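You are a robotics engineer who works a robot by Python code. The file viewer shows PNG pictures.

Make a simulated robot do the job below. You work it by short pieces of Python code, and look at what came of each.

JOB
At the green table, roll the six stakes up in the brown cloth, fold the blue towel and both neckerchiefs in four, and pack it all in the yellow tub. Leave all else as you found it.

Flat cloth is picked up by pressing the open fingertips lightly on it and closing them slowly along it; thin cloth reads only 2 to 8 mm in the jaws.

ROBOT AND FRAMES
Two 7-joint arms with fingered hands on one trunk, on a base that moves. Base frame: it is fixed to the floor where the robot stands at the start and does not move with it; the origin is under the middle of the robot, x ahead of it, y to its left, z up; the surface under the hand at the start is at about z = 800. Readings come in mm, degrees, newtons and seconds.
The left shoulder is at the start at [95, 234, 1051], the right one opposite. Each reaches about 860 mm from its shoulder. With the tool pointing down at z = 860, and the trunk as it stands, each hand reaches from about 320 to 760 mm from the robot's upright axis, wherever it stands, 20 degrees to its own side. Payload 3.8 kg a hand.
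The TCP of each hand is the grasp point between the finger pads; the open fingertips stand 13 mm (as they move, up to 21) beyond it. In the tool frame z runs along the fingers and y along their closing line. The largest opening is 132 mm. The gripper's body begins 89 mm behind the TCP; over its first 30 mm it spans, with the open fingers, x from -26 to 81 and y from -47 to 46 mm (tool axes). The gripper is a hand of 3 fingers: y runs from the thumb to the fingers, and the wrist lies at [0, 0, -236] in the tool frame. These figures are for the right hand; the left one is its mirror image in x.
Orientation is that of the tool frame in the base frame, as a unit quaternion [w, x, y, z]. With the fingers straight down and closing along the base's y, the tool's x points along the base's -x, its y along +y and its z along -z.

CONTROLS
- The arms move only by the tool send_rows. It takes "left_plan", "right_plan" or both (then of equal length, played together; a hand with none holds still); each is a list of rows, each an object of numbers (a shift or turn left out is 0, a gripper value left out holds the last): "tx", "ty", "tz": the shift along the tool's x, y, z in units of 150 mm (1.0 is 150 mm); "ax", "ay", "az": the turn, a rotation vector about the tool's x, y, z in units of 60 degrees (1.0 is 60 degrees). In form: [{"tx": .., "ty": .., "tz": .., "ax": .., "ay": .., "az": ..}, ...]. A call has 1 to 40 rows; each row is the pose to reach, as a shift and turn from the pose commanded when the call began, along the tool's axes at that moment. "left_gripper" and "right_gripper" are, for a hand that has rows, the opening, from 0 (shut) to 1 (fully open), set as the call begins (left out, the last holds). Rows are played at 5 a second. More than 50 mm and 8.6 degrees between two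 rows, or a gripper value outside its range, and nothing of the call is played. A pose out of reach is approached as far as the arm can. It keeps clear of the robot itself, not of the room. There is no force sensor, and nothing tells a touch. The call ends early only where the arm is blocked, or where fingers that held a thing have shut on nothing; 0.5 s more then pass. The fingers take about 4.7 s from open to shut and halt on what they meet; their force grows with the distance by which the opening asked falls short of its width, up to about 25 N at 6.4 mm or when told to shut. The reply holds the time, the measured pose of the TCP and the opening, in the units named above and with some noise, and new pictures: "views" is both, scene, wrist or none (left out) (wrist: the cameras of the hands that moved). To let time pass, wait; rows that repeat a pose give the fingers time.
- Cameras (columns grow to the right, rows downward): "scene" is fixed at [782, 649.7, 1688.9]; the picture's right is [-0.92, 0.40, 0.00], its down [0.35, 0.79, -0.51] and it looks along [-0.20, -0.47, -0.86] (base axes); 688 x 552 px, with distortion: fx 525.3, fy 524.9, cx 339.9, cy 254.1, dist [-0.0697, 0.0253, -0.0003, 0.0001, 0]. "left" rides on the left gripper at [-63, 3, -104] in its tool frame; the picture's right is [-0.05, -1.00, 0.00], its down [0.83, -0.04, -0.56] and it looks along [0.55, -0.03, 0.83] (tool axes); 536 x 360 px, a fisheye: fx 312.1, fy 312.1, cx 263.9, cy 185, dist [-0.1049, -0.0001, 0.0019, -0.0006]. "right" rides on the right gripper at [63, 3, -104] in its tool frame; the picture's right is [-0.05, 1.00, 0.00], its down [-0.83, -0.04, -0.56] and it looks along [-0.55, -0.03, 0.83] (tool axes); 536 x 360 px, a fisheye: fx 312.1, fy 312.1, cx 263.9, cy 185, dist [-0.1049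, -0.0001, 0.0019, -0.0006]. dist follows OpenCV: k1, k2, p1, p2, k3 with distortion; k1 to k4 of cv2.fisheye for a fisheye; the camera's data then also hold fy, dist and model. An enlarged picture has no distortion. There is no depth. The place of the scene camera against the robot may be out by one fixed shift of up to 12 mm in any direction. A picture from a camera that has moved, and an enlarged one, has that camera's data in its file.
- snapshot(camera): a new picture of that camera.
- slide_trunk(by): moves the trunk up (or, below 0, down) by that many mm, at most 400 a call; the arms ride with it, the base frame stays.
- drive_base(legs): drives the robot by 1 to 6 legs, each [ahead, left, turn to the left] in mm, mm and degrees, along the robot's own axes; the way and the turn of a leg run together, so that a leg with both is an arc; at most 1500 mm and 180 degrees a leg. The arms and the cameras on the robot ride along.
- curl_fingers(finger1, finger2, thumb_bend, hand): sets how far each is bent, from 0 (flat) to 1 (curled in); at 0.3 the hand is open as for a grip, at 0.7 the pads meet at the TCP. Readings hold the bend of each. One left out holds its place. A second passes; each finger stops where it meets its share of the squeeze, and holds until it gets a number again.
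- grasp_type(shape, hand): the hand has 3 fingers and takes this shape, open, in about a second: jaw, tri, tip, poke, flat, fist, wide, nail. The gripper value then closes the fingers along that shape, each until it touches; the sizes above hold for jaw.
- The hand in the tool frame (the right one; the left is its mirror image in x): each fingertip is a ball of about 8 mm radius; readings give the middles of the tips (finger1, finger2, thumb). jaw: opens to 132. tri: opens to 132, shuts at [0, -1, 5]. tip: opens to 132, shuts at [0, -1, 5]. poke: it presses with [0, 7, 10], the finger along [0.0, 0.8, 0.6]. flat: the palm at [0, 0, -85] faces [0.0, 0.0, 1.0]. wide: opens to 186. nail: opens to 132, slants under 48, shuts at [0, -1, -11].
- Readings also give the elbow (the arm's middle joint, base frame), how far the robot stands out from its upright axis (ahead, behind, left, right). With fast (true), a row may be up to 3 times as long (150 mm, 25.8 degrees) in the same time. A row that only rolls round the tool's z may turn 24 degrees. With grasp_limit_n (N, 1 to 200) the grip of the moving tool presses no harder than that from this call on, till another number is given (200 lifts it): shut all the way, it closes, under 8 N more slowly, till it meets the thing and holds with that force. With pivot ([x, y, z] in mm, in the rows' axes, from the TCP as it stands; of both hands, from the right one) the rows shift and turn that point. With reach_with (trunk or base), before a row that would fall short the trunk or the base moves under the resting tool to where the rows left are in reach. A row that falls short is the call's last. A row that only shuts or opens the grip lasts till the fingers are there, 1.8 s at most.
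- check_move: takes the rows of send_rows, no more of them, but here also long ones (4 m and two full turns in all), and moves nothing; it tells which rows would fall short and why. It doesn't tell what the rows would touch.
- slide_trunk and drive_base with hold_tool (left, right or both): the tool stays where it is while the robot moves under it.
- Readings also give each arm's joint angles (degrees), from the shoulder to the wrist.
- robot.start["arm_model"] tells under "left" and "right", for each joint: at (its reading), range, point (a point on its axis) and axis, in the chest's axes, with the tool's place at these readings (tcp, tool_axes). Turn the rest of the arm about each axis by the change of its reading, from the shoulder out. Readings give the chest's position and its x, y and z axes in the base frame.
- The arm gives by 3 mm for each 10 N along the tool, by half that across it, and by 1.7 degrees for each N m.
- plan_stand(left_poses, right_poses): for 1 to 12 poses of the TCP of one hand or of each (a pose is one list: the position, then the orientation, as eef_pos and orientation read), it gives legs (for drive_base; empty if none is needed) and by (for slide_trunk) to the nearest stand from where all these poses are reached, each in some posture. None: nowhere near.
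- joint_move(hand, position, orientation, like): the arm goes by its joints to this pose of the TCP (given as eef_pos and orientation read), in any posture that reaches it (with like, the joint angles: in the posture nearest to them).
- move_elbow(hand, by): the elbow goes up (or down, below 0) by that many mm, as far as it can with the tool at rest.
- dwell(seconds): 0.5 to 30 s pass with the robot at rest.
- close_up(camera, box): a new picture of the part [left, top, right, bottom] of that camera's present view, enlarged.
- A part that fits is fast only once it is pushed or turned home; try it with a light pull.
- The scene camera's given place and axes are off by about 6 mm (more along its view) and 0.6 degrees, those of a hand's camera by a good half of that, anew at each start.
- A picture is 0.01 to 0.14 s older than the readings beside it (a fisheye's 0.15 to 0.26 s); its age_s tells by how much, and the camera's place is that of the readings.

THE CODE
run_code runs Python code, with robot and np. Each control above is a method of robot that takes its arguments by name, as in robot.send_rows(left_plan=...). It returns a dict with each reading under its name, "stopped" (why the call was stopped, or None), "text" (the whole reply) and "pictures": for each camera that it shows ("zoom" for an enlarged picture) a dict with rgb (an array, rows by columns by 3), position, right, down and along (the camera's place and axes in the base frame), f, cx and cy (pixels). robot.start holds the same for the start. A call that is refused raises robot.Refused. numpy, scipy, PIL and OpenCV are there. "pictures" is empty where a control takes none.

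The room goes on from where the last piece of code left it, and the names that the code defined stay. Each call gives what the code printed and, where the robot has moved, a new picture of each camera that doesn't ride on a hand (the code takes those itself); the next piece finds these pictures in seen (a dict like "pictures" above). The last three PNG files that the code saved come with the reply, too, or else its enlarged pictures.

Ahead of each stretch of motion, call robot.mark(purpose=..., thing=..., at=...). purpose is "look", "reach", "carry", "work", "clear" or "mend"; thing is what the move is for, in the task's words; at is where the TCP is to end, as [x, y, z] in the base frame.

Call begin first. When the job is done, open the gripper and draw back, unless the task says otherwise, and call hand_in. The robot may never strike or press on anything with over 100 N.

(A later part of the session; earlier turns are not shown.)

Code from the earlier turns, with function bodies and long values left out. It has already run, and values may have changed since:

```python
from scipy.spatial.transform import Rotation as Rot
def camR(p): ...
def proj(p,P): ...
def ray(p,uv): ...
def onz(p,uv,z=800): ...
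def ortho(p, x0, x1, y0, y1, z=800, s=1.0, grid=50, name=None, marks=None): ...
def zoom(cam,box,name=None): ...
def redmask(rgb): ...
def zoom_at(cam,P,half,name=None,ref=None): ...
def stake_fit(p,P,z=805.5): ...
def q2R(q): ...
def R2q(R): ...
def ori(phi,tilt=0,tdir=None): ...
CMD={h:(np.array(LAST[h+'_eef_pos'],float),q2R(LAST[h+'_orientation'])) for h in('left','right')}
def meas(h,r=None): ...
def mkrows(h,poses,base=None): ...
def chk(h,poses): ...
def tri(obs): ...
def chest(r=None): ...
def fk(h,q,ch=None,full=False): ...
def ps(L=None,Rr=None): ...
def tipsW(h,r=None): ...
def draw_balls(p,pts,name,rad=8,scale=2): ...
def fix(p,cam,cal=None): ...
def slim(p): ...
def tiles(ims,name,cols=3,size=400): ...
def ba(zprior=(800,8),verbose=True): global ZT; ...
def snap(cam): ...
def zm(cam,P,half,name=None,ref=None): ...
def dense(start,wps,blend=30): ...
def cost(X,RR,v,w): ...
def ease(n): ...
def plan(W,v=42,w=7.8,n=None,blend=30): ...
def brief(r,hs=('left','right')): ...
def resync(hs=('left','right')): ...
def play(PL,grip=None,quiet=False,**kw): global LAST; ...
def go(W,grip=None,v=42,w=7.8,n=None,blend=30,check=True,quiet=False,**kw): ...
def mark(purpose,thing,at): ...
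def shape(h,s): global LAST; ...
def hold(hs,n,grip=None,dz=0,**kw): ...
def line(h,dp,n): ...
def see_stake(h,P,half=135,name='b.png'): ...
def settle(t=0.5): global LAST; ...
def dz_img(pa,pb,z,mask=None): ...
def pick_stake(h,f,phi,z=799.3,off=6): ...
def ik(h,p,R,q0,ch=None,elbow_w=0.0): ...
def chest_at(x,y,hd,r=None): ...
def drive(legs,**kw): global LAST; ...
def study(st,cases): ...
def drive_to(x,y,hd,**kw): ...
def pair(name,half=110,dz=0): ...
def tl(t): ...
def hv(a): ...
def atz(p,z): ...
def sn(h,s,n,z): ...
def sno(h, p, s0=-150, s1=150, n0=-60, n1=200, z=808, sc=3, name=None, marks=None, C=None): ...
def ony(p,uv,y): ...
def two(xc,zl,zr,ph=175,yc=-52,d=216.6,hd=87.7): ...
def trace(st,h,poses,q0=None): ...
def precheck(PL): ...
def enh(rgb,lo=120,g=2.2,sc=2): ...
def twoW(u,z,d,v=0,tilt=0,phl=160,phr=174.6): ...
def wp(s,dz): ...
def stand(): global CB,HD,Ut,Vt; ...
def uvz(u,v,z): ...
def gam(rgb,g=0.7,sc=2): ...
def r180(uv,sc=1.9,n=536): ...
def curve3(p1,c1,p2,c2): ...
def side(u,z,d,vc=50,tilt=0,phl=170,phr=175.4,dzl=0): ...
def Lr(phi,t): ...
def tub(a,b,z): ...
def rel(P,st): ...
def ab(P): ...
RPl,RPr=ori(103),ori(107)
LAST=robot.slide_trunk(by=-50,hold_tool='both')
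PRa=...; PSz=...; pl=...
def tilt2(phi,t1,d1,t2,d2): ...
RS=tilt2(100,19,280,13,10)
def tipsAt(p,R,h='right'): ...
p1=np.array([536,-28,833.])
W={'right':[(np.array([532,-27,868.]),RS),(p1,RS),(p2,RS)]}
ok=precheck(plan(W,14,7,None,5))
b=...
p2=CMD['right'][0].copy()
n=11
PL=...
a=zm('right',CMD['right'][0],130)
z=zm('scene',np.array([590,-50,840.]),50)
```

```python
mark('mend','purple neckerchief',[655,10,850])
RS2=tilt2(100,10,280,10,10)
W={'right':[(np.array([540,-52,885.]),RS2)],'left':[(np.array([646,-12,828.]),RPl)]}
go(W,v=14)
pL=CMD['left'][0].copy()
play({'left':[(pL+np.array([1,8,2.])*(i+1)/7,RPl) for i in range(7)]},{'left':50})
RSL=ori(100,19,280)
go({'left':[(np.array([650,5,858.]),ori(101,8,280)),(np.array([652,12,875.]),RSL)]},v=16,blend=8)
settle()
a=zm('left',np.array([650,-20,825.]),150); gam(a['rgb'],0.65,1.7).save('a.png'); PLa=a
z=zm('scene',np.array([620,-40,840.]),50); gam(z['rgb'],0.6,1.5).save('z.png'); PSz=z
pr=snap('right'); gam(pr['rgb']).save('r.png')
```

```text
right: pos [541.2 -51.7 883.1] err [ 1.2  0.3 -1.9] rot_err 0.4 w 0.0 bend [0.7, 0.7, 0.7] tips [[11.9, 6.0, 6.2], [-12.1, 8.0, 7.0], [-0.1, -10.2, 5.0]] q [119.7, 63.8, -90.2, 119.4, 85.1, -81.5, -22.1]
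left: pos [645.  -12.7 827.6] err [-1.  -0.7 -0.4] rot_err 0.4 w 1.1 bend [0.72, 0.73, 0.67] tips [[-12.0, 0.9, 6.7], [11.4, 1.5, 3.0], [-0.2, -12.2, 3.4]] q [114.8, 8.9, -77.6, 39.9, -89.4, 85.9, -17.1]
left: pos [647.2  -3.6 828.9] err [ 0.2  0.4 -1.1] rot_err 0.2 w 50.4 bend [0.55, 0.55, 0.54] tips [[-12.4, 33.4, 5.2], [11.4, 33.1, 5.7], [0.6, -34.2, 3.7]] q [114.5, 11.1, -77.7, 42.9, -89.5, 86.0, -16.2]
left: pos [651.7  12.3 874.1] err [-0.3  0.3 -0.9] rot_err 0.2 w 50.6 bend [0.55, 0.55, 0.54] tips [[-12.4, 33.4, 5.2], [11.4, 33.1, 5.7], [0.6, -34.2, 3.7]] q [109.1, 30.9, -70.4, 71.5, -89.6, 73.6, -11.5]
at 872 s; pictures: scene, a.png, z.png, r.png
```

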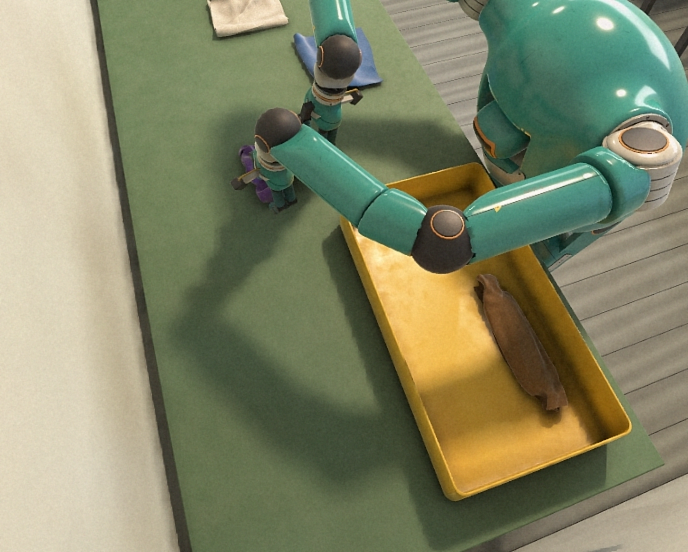

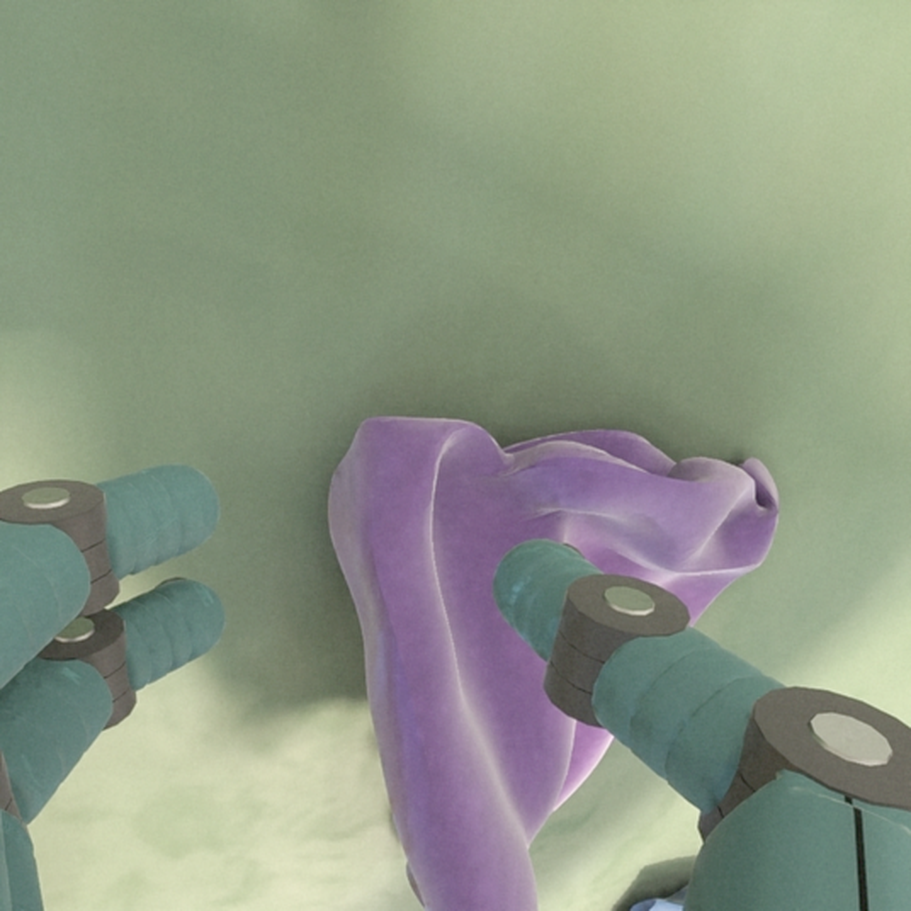

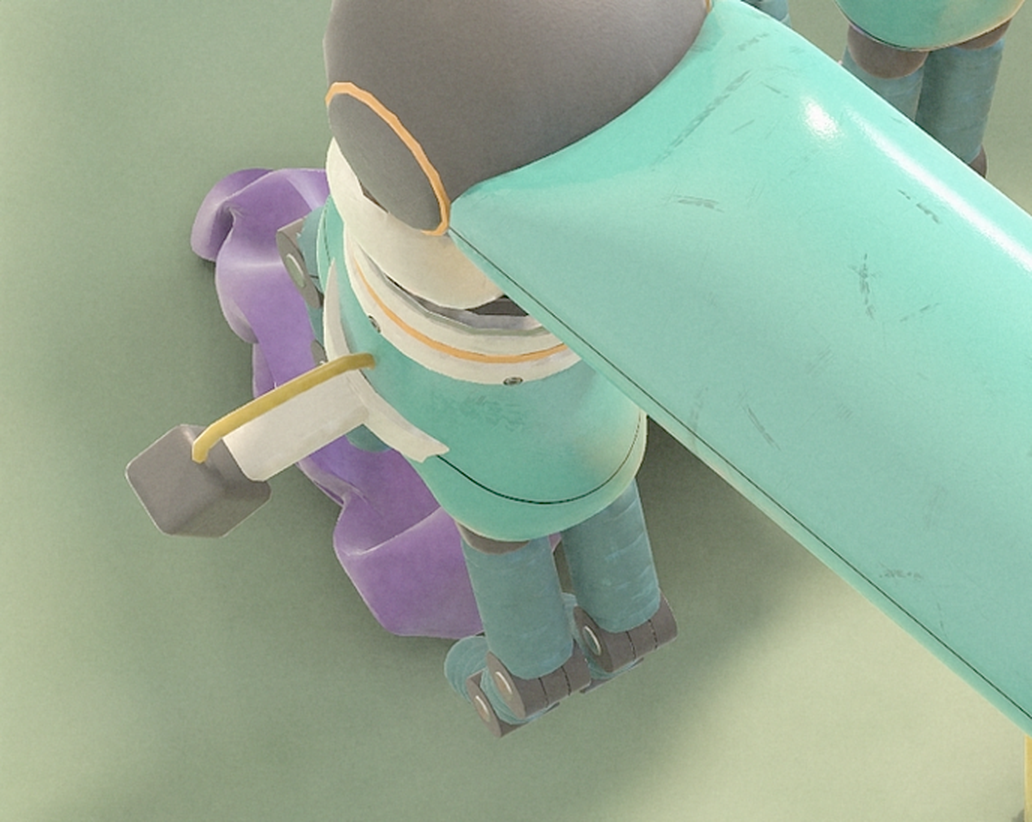

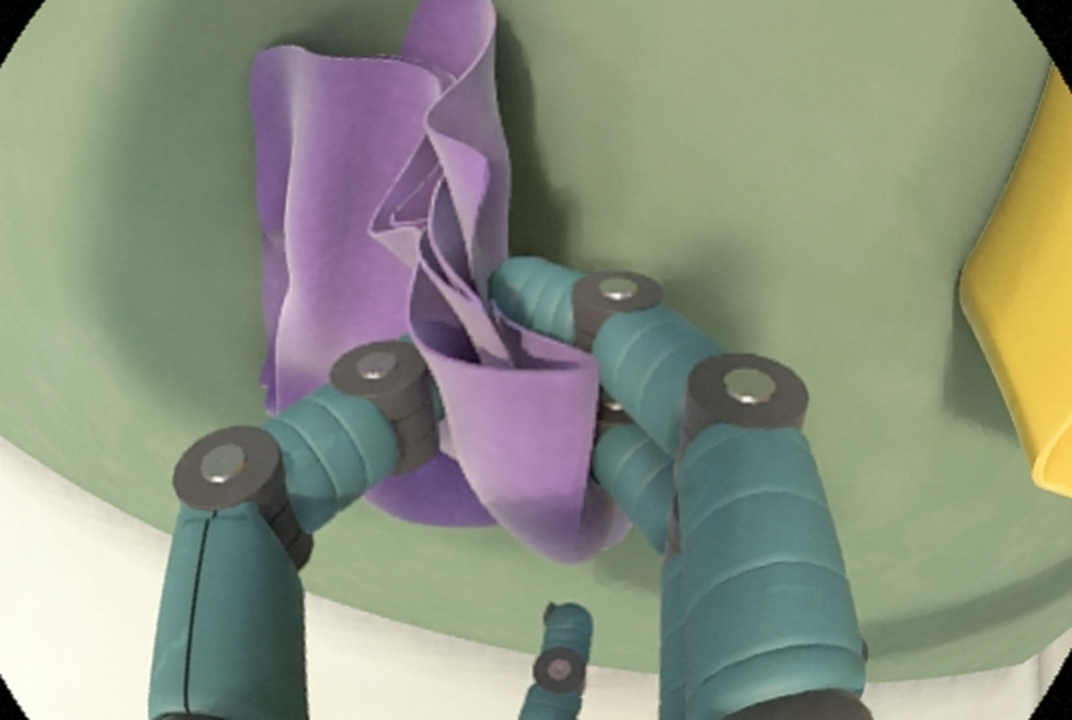

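```python
for ul,us in [((365,420),(385,633)),((470,422),(335,545)),((510,460),(345,500)),((750,460),(195,250)),((440,470),(355,555))]:
    print(ul,tri([(PLa,np.array(ul)/1.7),(PSz,np.array(us)/1.5)]))
for uv in [(365,420),(328,500),(365,640),(385,790)]:
    print(uv,[onz(PLa,np.array(uv)/1.7,z)[0].round(0).tolist() for z in (812,825,840,860)])
print(PLa['position'],tipsW('left').round(0))
```

```text
(365, 420) (array([670.8,  -2.8, 823.3]), [1.2414922159731374, 1.2414922159732504])
(470, 422) (array([675.8, -23.1, 836.5]), [0.15044403837804401, 0.15044403837801396])
(510, 460) (array([668.4, -37.2, 835.3]), [0.7453226927556118, 0.7453226927556886])
(750, 460) (array([ 671.8, -159.9,  802.1]), [1.4402496721488194, 1.4402496721488955])
(440, 470) (array([673.3,  -2.9, 859.8]), [3.05962588671529, 3.0596258867154127])
(365, 420) [[667.0, -8.0, 812.0], [670.0, -3.0, 825.0], [673.0, 4.0, 840.0], [678.0, 12.0, 860.0]]
(328, 500) [[645.0, -3.0, 812.0], [650.0, 2.0, 825.0], [655.0, 8.0, 840.0], [663.0, 16.0, 860.0]]
(365, 640) [[600.0, -25.0, 812.0], [608.0, -18.0, 825.0], [618.0, -10.0, 840.0], [631.0, 1.0, 860.0]]
(385, 790) [[532.0, -50.0, 812.0], [546.0, -41.0, 825.0], [562.0, -31.0, 840.0], [584.0, -17.0, 860.0]]
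[704.4  59.4 970.9] [[659.  44. 858.]
 [635.  40. 858.]
 [657. -20. 881.]]
at 872 s; pictures: none, as the robot has not moved
```

```python
p1=np.array([648,-21,830.5])
W={'left':[(np.array([649,-15,868.]),RSL),(np.array([648,-21,848.]),RSL),(p1,RSL)]}
go(W,grip={'left':66},v=12,blend=5)
print(tipsW('left').round(1))
n=13
PL={'left':[(p1+np.array([2*min(1,(i+1)/6),-15*min(1,(i+1)/6),-10*min(1,(i+1)/12)]),RSL) for i in range(n)]}
play(PL,{'left':0})
settle()
a=zm('left',CMD['left'][0],130); gam(a['rgb'],0.65,1.7).save('a.png')
z=zm('scene',np.array([640,-50,840.]),40); gam(z['rgb'],0.6,1.5).save('z.png')
```

```text
left: pos [647.5 -20.8 829.5] err [-0.5  0.2 -1. ] rot_err 0.3 w 65.3 bend [0.5, 0.5, 0.5] tips [[-12.0, 40.3, 5.1], [11.7, 41.6, 3.8], [-0.7, -41.5, 3.8]] q [107.2, 23.9, -72.6, 64.9, -92.1, 69.8, -12.0]
[[652.9  17.3 811.7]
 [629.3  14.7 812.6]
 [655.3 -60.6 839.2]]
left: pos [649.9 -35.4 819.4] err [-0.1  0.6 -1.1] rot_err 0.3 w 0.0 bend [0.71, 0.7, 0.7] tips [[-12.0, 5.1, 7.0], [11.9, 6.0, 5.6], [0.3, -11.7, 5.3]] q [107.3, 20.5, -72.9, 60.1, -92.3, 69.0, -13.6]
at 878 s; pictures: scene, a.png, z.png
```

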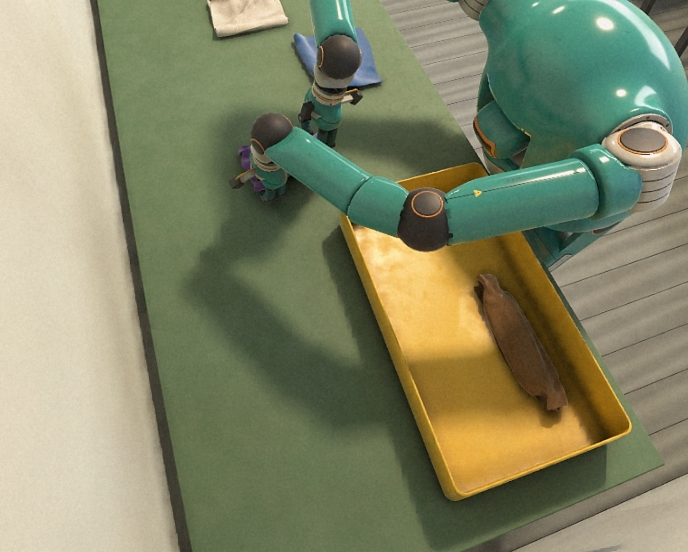

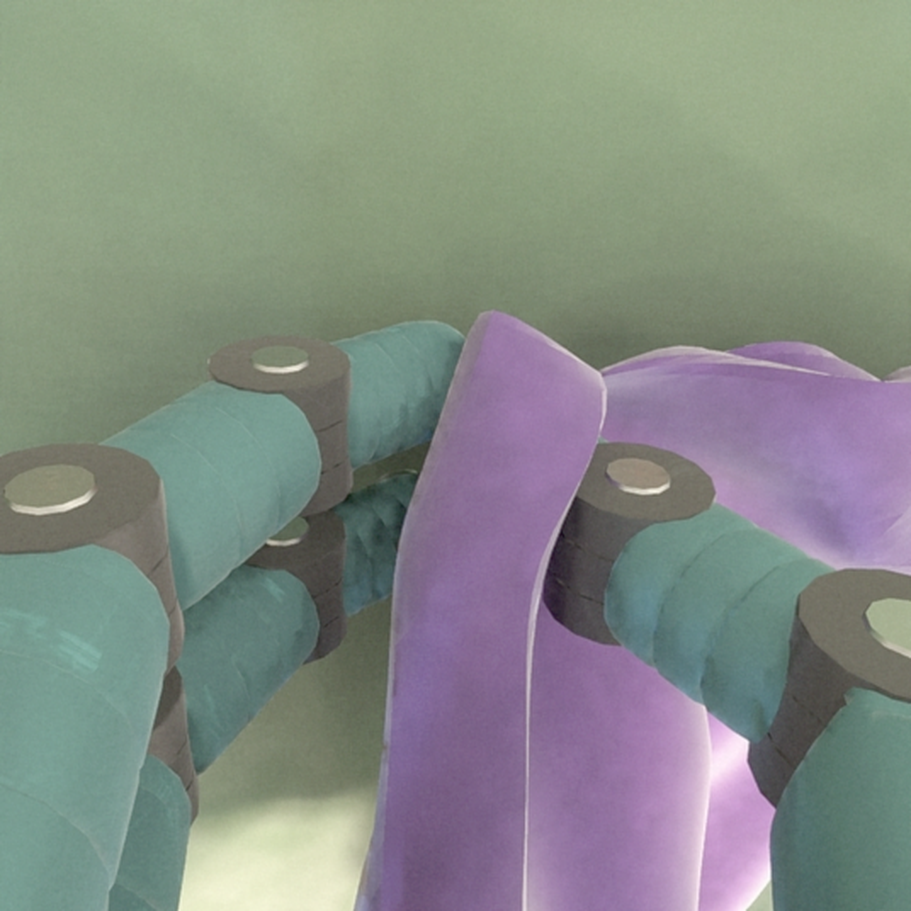

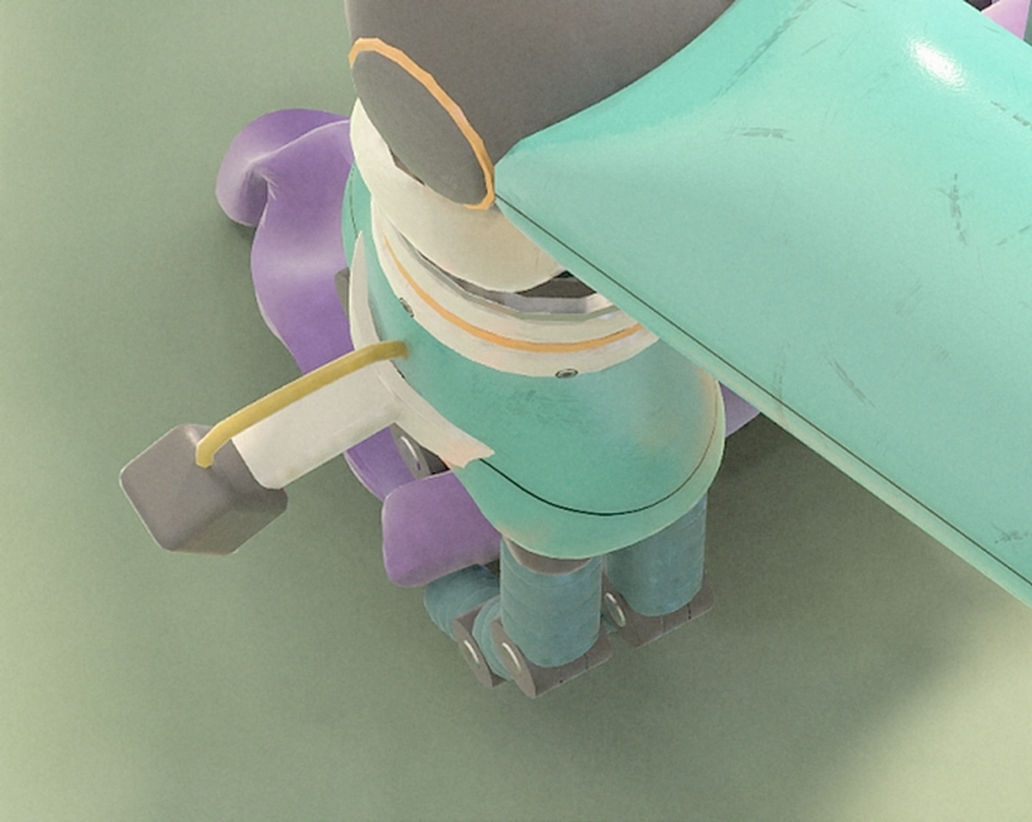

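```python
R84=ori(84)
W={'left':[(np.array([655,-40,900.]),ori(99,12,280)),(np.array([630,-30,985.]),ori(93,5,275)),(tub(254,-75,995),R84)],
   'right':[(np.array([530,-55,912.]),tilt2(99,8,280,6,10)),(np.array([504,-35,988.]),ori(93,3,275)),(tub(128,-75,998),R84)]}
ok=precheck(plan(W,26,7,None,25)); print(ok)
if ok:
    mark('carry','purple neckerchief',tub(128,375,830))
    go(W,v=26,blend=25)
    settle(0.8)
    pl=snap('left'); gam(pl['rgb']).save('l.png')
    pr=snap('right'); gam(pr['rgb']).save('r.png')
    z=zm('scene',tub(190,-75,900),65); gam(z['rgb'],0.6,1.5).save('z.png')
```

```text
True
left: pos [499.   24.6 994.3] err [ 0.2  0.7 -0.7] rot_err 0.4 w 0.0 bend [0.71, 0.7, 0.7] tips [[-12.0, 4.4, 6.1], [12.7, 5.3, 6.8], [0.0, -10.8, 5.2]] q [124.9, 28.8, -67.3, 88.7, -78.0, 98.8, -1.7]
right: pos [373.7  36.9 996.5] err [ 0.2 -0.1 -1.5] rot_err 0.2 w 0.0 bend [0.7, 0.7, 0.7] tips [[11.9, 6.0, 6.2], [-12.0, 6.5, 6.1], [-0.1, -10.2, 5.0]] q [136.4, 62.1, -77.9, 134.0, 118.7, -82.7, 10.9]
at 882 s; pictures: scene, l.png, r.png, z.png
```

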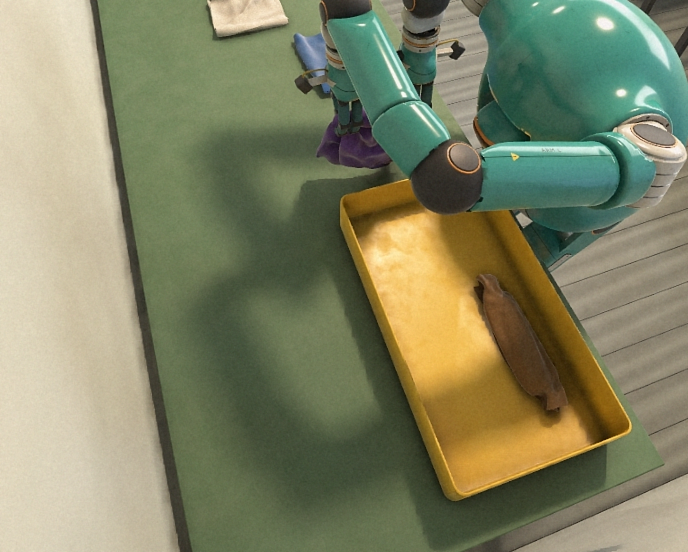

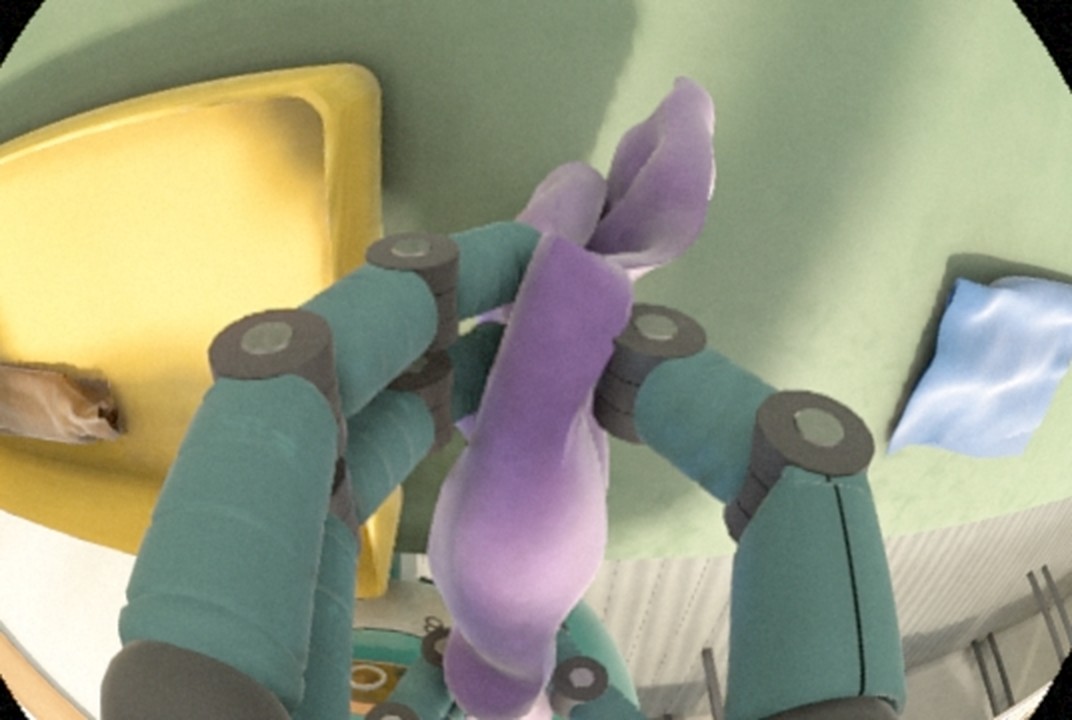

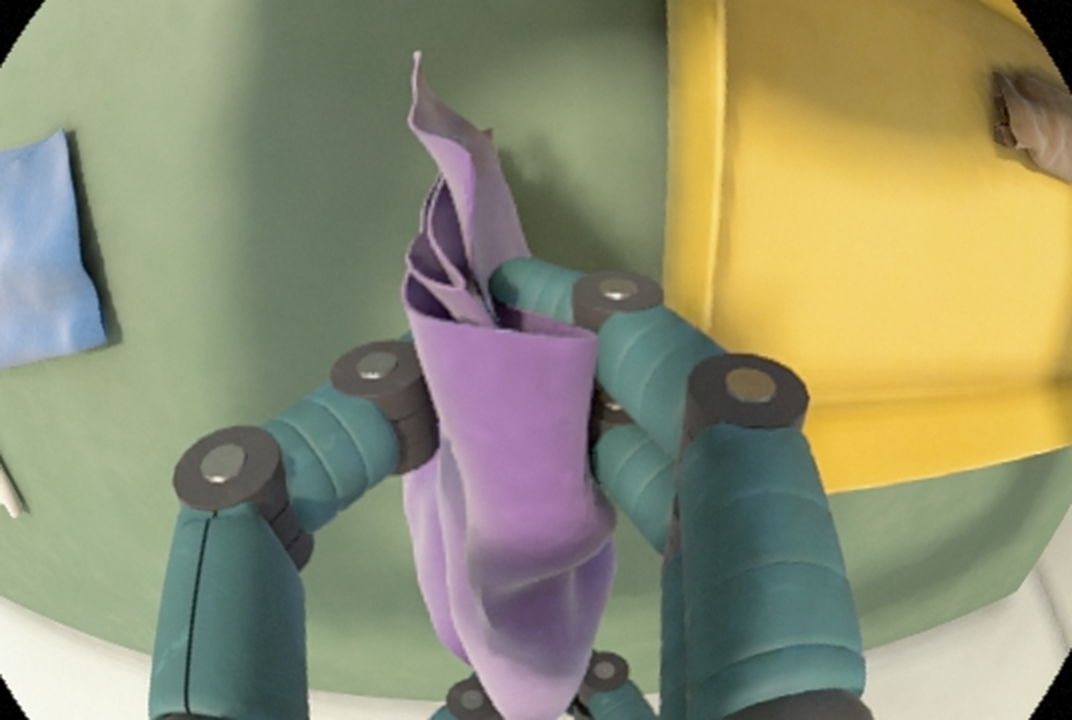

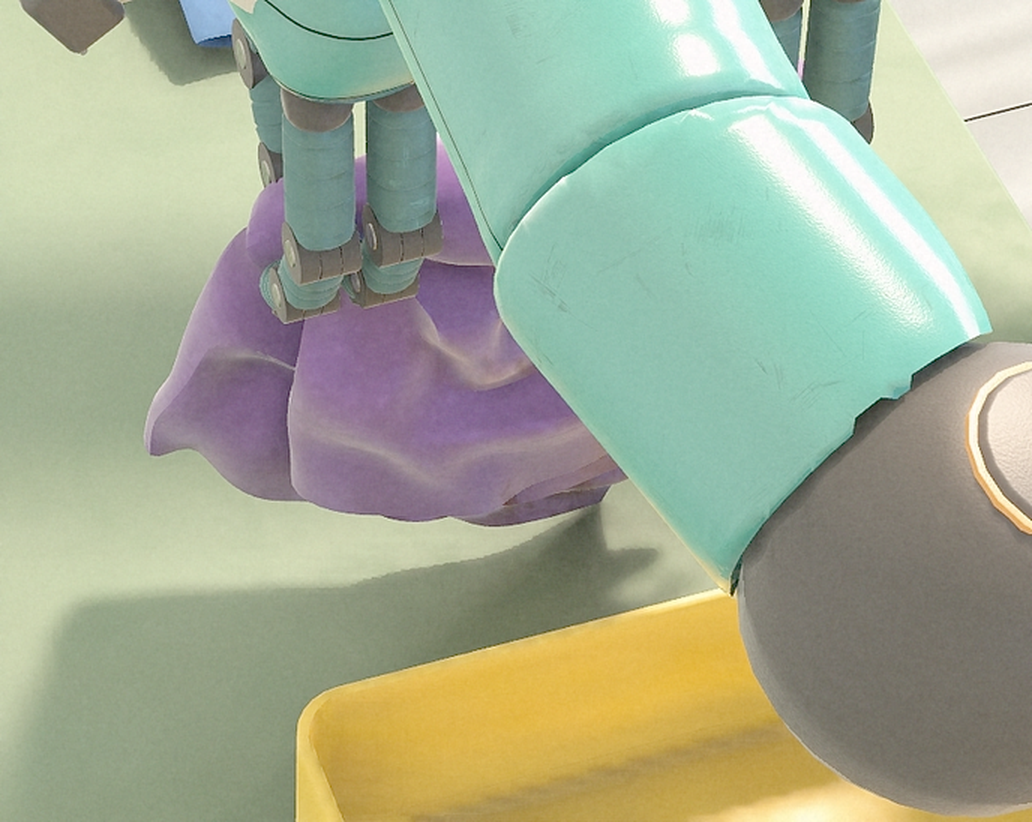

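```python
a=zm('left',tub(280,-95,870),70); gam(a['rgb'],0.65,1.7).save('a.png'); PLa=a
b=zm('right',tub(100,-85,870),80); gam(b['rgb'],0.65,1.7).save('b.png'); PRb=b
z=zm('scene',tub(215,-75,880),36); gam(z['rgb'],0.55,1.5).save('z.png'); PSz=z
```

```text
at 882 s; pictures: a.png, b.png, z.png
```

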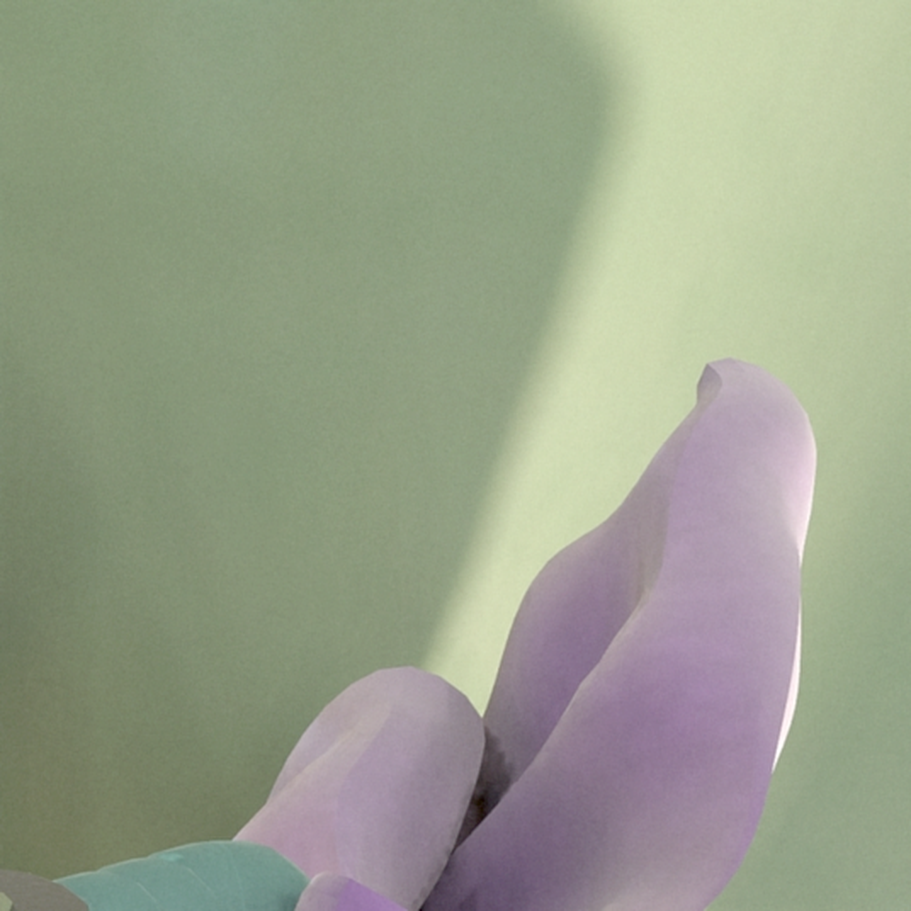

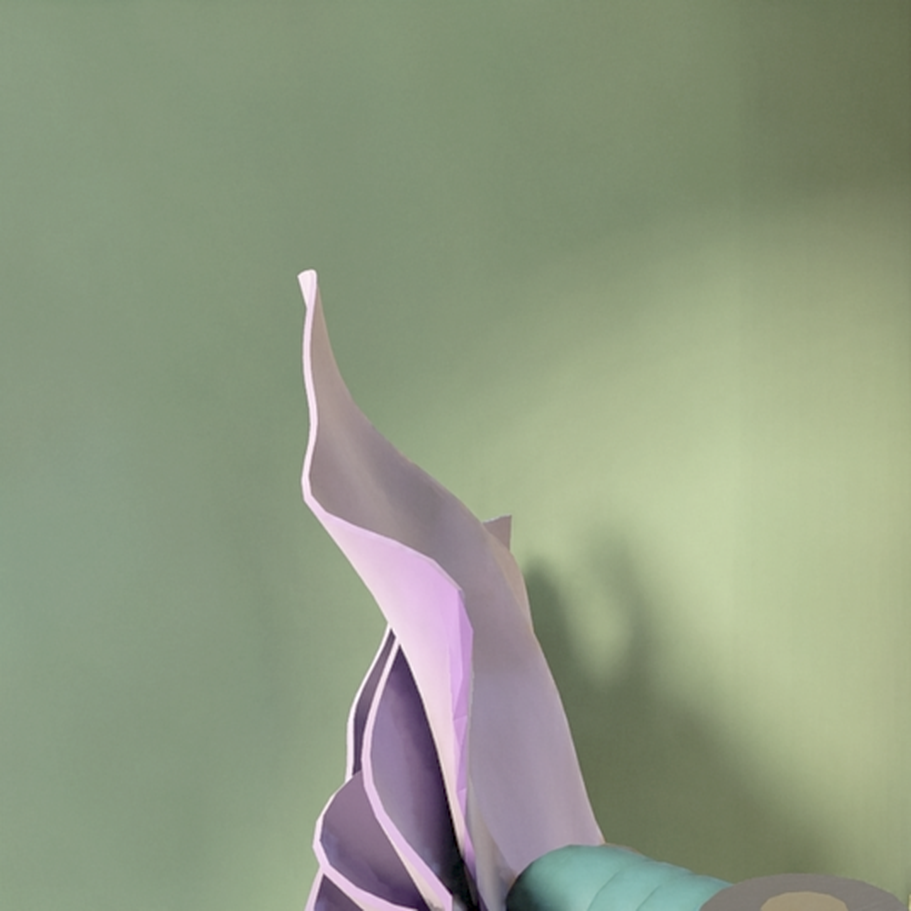

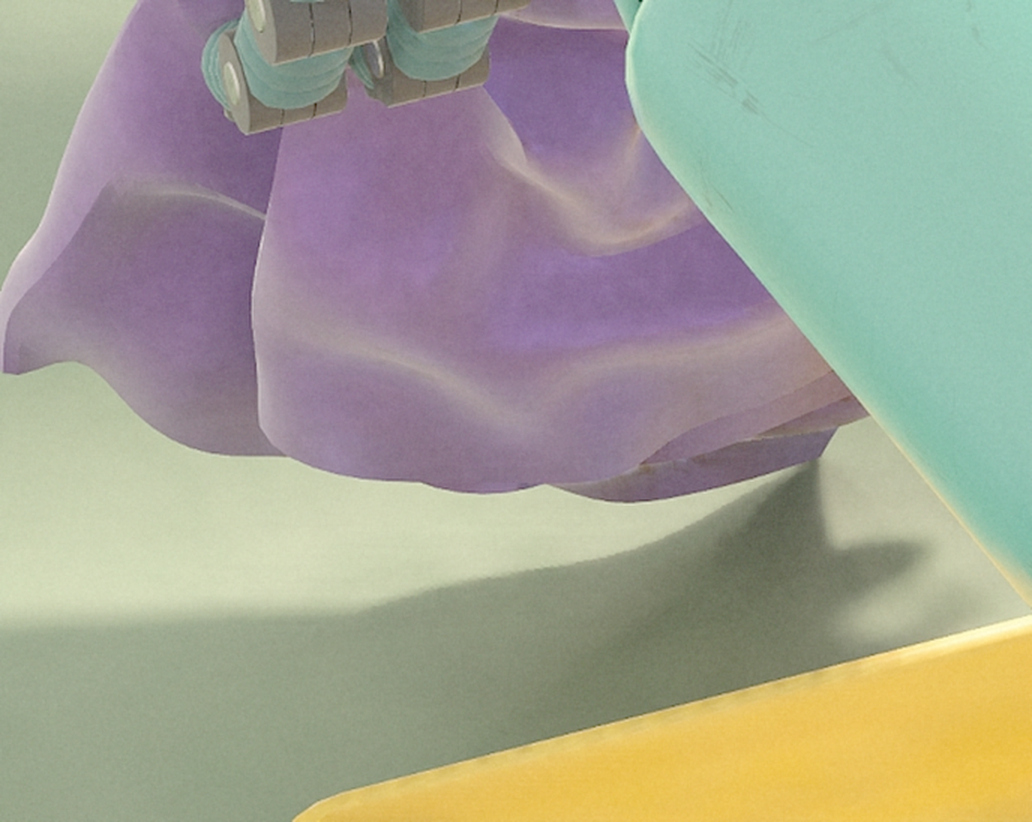

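```python
for k,(ul,us) in {'top far':((715,365),(8,372)),'bot far':((410,667),(262,425)),'top far low':((545,570),(215,455))}.items():
    P,e=tri([(PLa,np.array(ul)/1.7),(PSz,np.array(us)/1.5)]); print(k,P.round(0),ab(P),round(e[0],1))
P,e=tri([(PRb,np.array((511,516))/1.7),(PSz,np.array((820,457))/1.5)]); print('low',P.round(0),ab(P),round(e[0],1))
print('L4',[onz(PRb,np.array([308,272])/1.7,z)[0].round(0).tolist() for z in (820,840,860,880)])
```

```text
top far [532. -38. 857.] (293.7, -132.8) 0.4
bot far [500.   4. 871.] (256.9, -95.1) 0.6
top far low [502. -19. 838.] (261.3, -117.5) 1.9
low [373.  17. 807.] (130.2, -95.4) 15.5
L4 [[316.0, 1.0, 820.0], [315.0, 5.0, 840.0], [315.0, 9.0, 860.0], [314.0, 12.0, 880.0]]
at 882 s; pictures: none, as the robot has not moved
```

```python
seq=[(0,962),(60,925),(130,888),(200,858),(250,846)]
W={'left':[(tub(247,b,z),R84) for b,z in seq],'right':[(tub(121,b,z+3),R84) for b,z in seq]}
ok=precheck(plan(W,26,7,None,25)); print(ok)
if ok:
    go(W,v=26,blend=25)
    settle(0.6)
    print(LAST['left_elbow'])
    pl=snap('left'); gam(pl['rgb']).save('l.png')
    pr=snap('right'); gam(pr['rgb']).save('r.png')
    z=zm('scene',tub(170,170,820),90); gam(z['rgb'],0.6,1.5).save('z.png')
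```

```text
True
left: pos [525.9 349.  845.7] err [ 0.1  1.2 -0.3] rot_err 0.4 w 0.0 bend [0.71, 0.7, 0.7] tips [[-12.0, 4.4, 6.1], [12.7, 5.3, 6.8], [0.0, -10.8, 5.2]] q [93.6, 81.7, -69.4, 123.1, -88.8, 82.4, -27.1]
right: pos [399.6 360.5 846.7] err [-0.9 -0.5 -2.3] rot_err 0.4 w 0.0 bend [0.7, 0.7, 0.7] tips [[11.9, 6.0, 6.2], [-12.0, 6.5, 6.1], [-0.1, -10.2, 5.0]] q [132.7, -2.8, -88.5, 75.1, 105.3, -74.5, 13.6]
[393.1, 613.9, 1121.1]
at 887 s; pictures: scene, l.png, r.png, z.png
```

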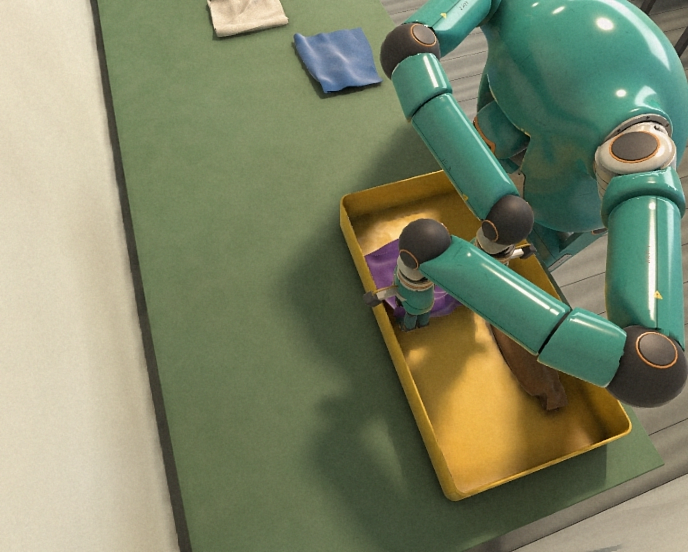

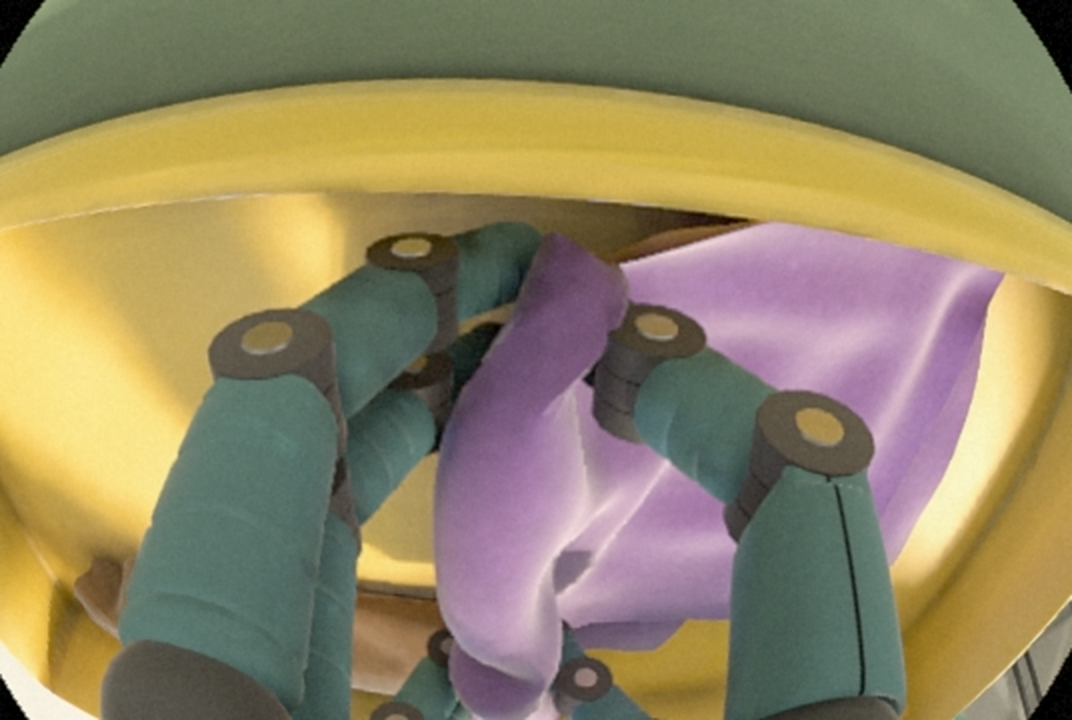

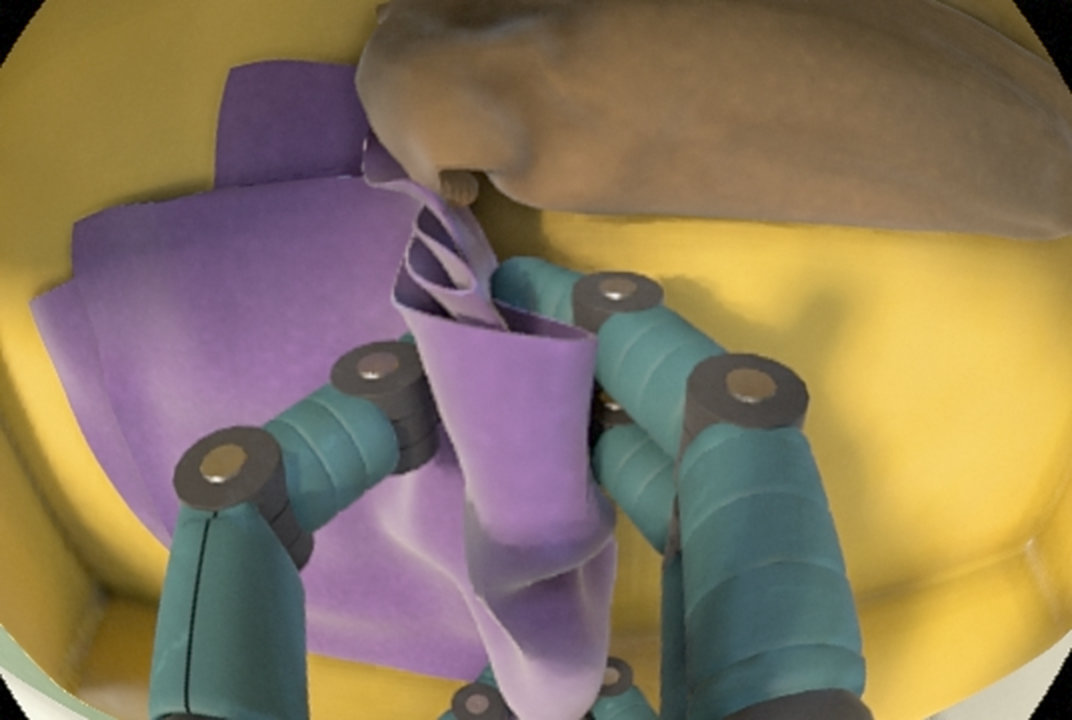

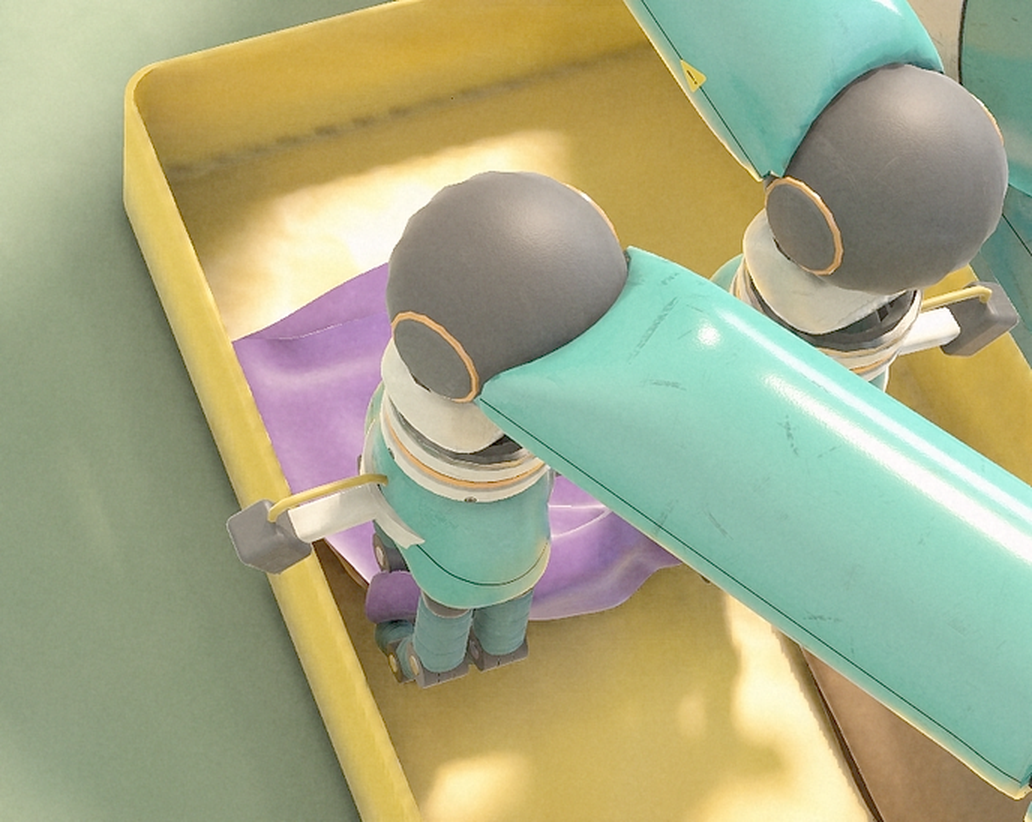

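```python
for k,uv in {'L4':(230,68),'L4b':(355,65),'L1':(75,225),'L2/3':(32,301),'rollend':(357,75),'rollside':(550,212),'tail':(458,203),'L1side':(360,176)}.items(): print(k,ab(onz(pr,np.array(uv)/2.,808)[0]))
for k,uv in {'farfree':(1002,273),'e':(975,400),'e2':(890,560),'side':(770,222)}.items(): print(k,ab(onz(pl,np.array(uv)/2.,810)[0]))
a=zm('right',tub(105,165,810),130); gam(a['rgb'],0.55,1.7).save('a.png')
b=zm('left',tub(240,150,812),150); gam(b['rgb'],0.75,1.7).save('b.png')
```

```text
L4 (54.6, 183.7)
L4b (61.3, 217.6)
L1 (86.9, 113.3)
L2/3 (109.9, 74.1)
rollend (64.0, 217.9)
rollside (102.9, 261.3)
tail (99.3, 239.4)
L1side (90.0, 215.9)
farfree (260.8, 91.6)
e (208.5, 79.0)
e2 (117.1, 76.7)
side (261.6, 189.7)
at 888 s; pictures: a.png, b.png
```

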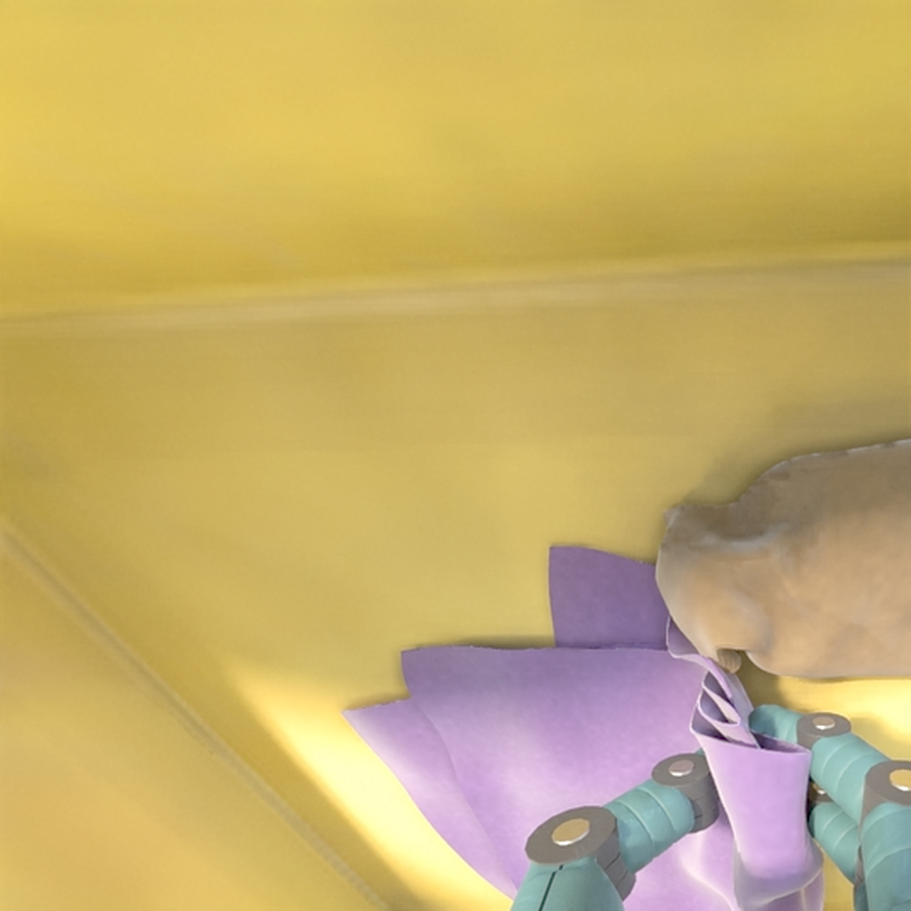

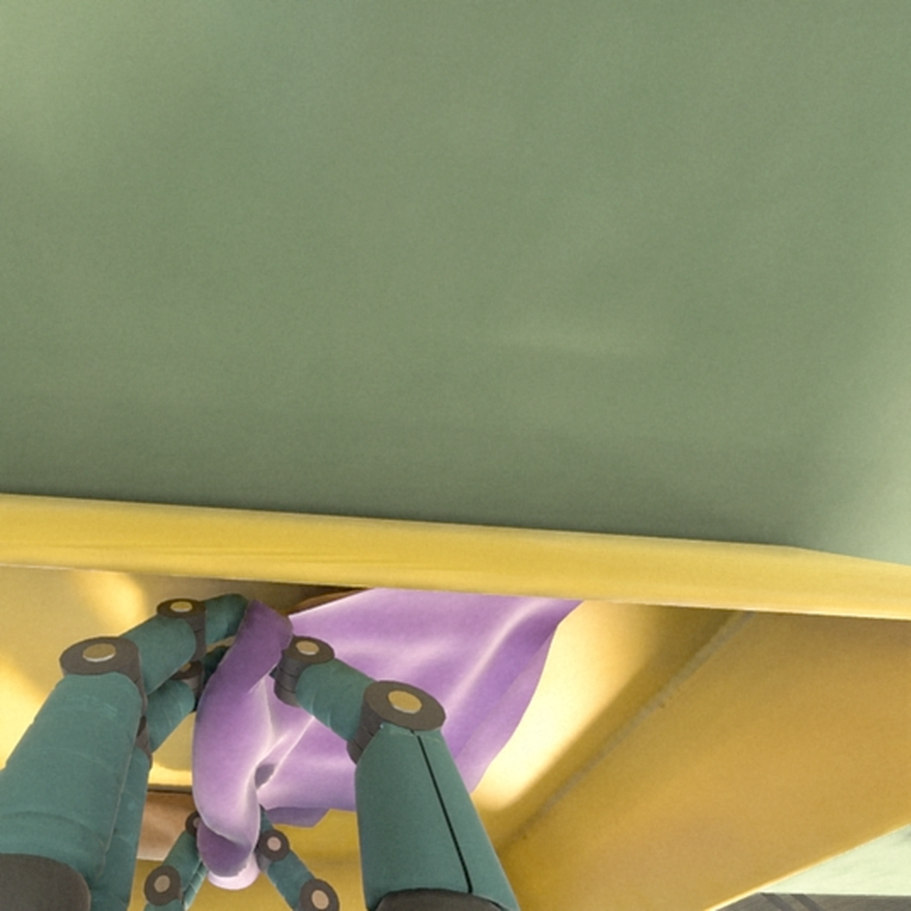

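```python
mark('mend','purple neckerchief',[425,-165,830])
seq=[(225,900),(115,962)]
W={'left':[(tub(249,b,z),R84) for b,z in seq],'right':[(tub(123,b,z+3),R84) for b,z in seq]}
go(W,v=30,blend=25)
drive_to(85,-140,-5.0); stand()
pL,pR=CMD['left'][0].copy(),CMD['right'][0].copy(); print(pL,pR)
W={'left':[(pL+[12,-55,-55],R84),(pL+[30,-115,-118],R84),(pL+[32,-128,-134],R84)],'right':[(pR+[12,-55,-55],R84),(pR+[30,-115,-118],R84),(pR+[32,-128,-134],R84)]}
go(W,v=24,blend=12)
settle(0.6)
pl=snap('left'); gam(pl['rgb']).save('l.png')
pr=snap('right'); gam(pr['rgb']).save('r.png')
z=zm('scene',np.array([470,-100,815.]),75); gam(z['rgb'],0.6,1.5).save('z.png')
```

```text
left: pos [514.  213.4 961.4] err [ 0.3  0.1 -0.6] rot_err 0.3 w 0.0 bend [0.71, 0.7, 0.7] tips [[-12.0, 4.4, 6.1], [12.7, 5.3, 6.8], [0.0, -10.8, 5.2]] q [112.8, 60.7, -65.5, 115.5, -76.9, 96.5, -9.2]
right: pos [387.5 225.8 963.3] err [-0.8 -0.7 -1.7] rot_err 0.2 w 0.0 bend [0.7, 0.7, 0.7] tips [[11.9, 6.0, 6.2], [-12.0, 6.5, 6.1], [-0.1, -10.2, 5.0]] q [138.0, 25.6, -80.3, 107.0, 112.2, -79.9, 19.8]
base [87.8, -130.0, -4.6] None 893.5
left: pos [523.7 -57.7 961.6] err [0. 0. 0.] rot_err 0.0 w 0.0 bend [0.71, 0.7, 0.7] tips [[-12.0, 4.4, 6.1], [12.7, 5.3, 6.8], [0.0, -10.8, 5.2]] q [112.8, 60.8, -65.4, 115.6, -76.9, 96.4, -9.3]
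right: pos [398.  -46.2 963. ] err [0. 0. 0.] rot_err 0.0 w 0.0 bend [0.7, 0.7, 0.7] tips [[11.9, 6.0, 6.2], [-12.0, 6.5, 6.1], [-0.1, -10.2, 5.0]] q [138.0, 25.5, -80.4, 106.8, 112.1, -79.9, 19.7]
[523.7 -57.7 961.6] [398.  -46.2 963. ]
left: pos [ 555.2 -186.1  828.9] err [-0.5 -0.4  1.3] rot_err 0.2 w 0.0 bend [0.71, 0.7, 0.7] tips [[-12.0, 4.4, 6.1], [12.7, 5.3, 6.8], [0.0, -10.8, 5.2]] q [106.9, 35.1, -75.6, 94.7, -93.5, 87.3, -8.7]
right: pos [ 429.3 -174.6  829.3] err [-0.7 -0.4  0.3] rot_err 0.0 w 0.0 bend [0.7, 0.7, 0.7] tips [[11.9, 6.0, 6.2], [-12.0, 6.5, 6.1], [-0.1, -10.2, 5.0]] q [122.2, 42.2, -94.5, 123.9, 91.7, -69.9, 17.6]
at 897 s; pictures: scene, l.png, r.png, z.png
```

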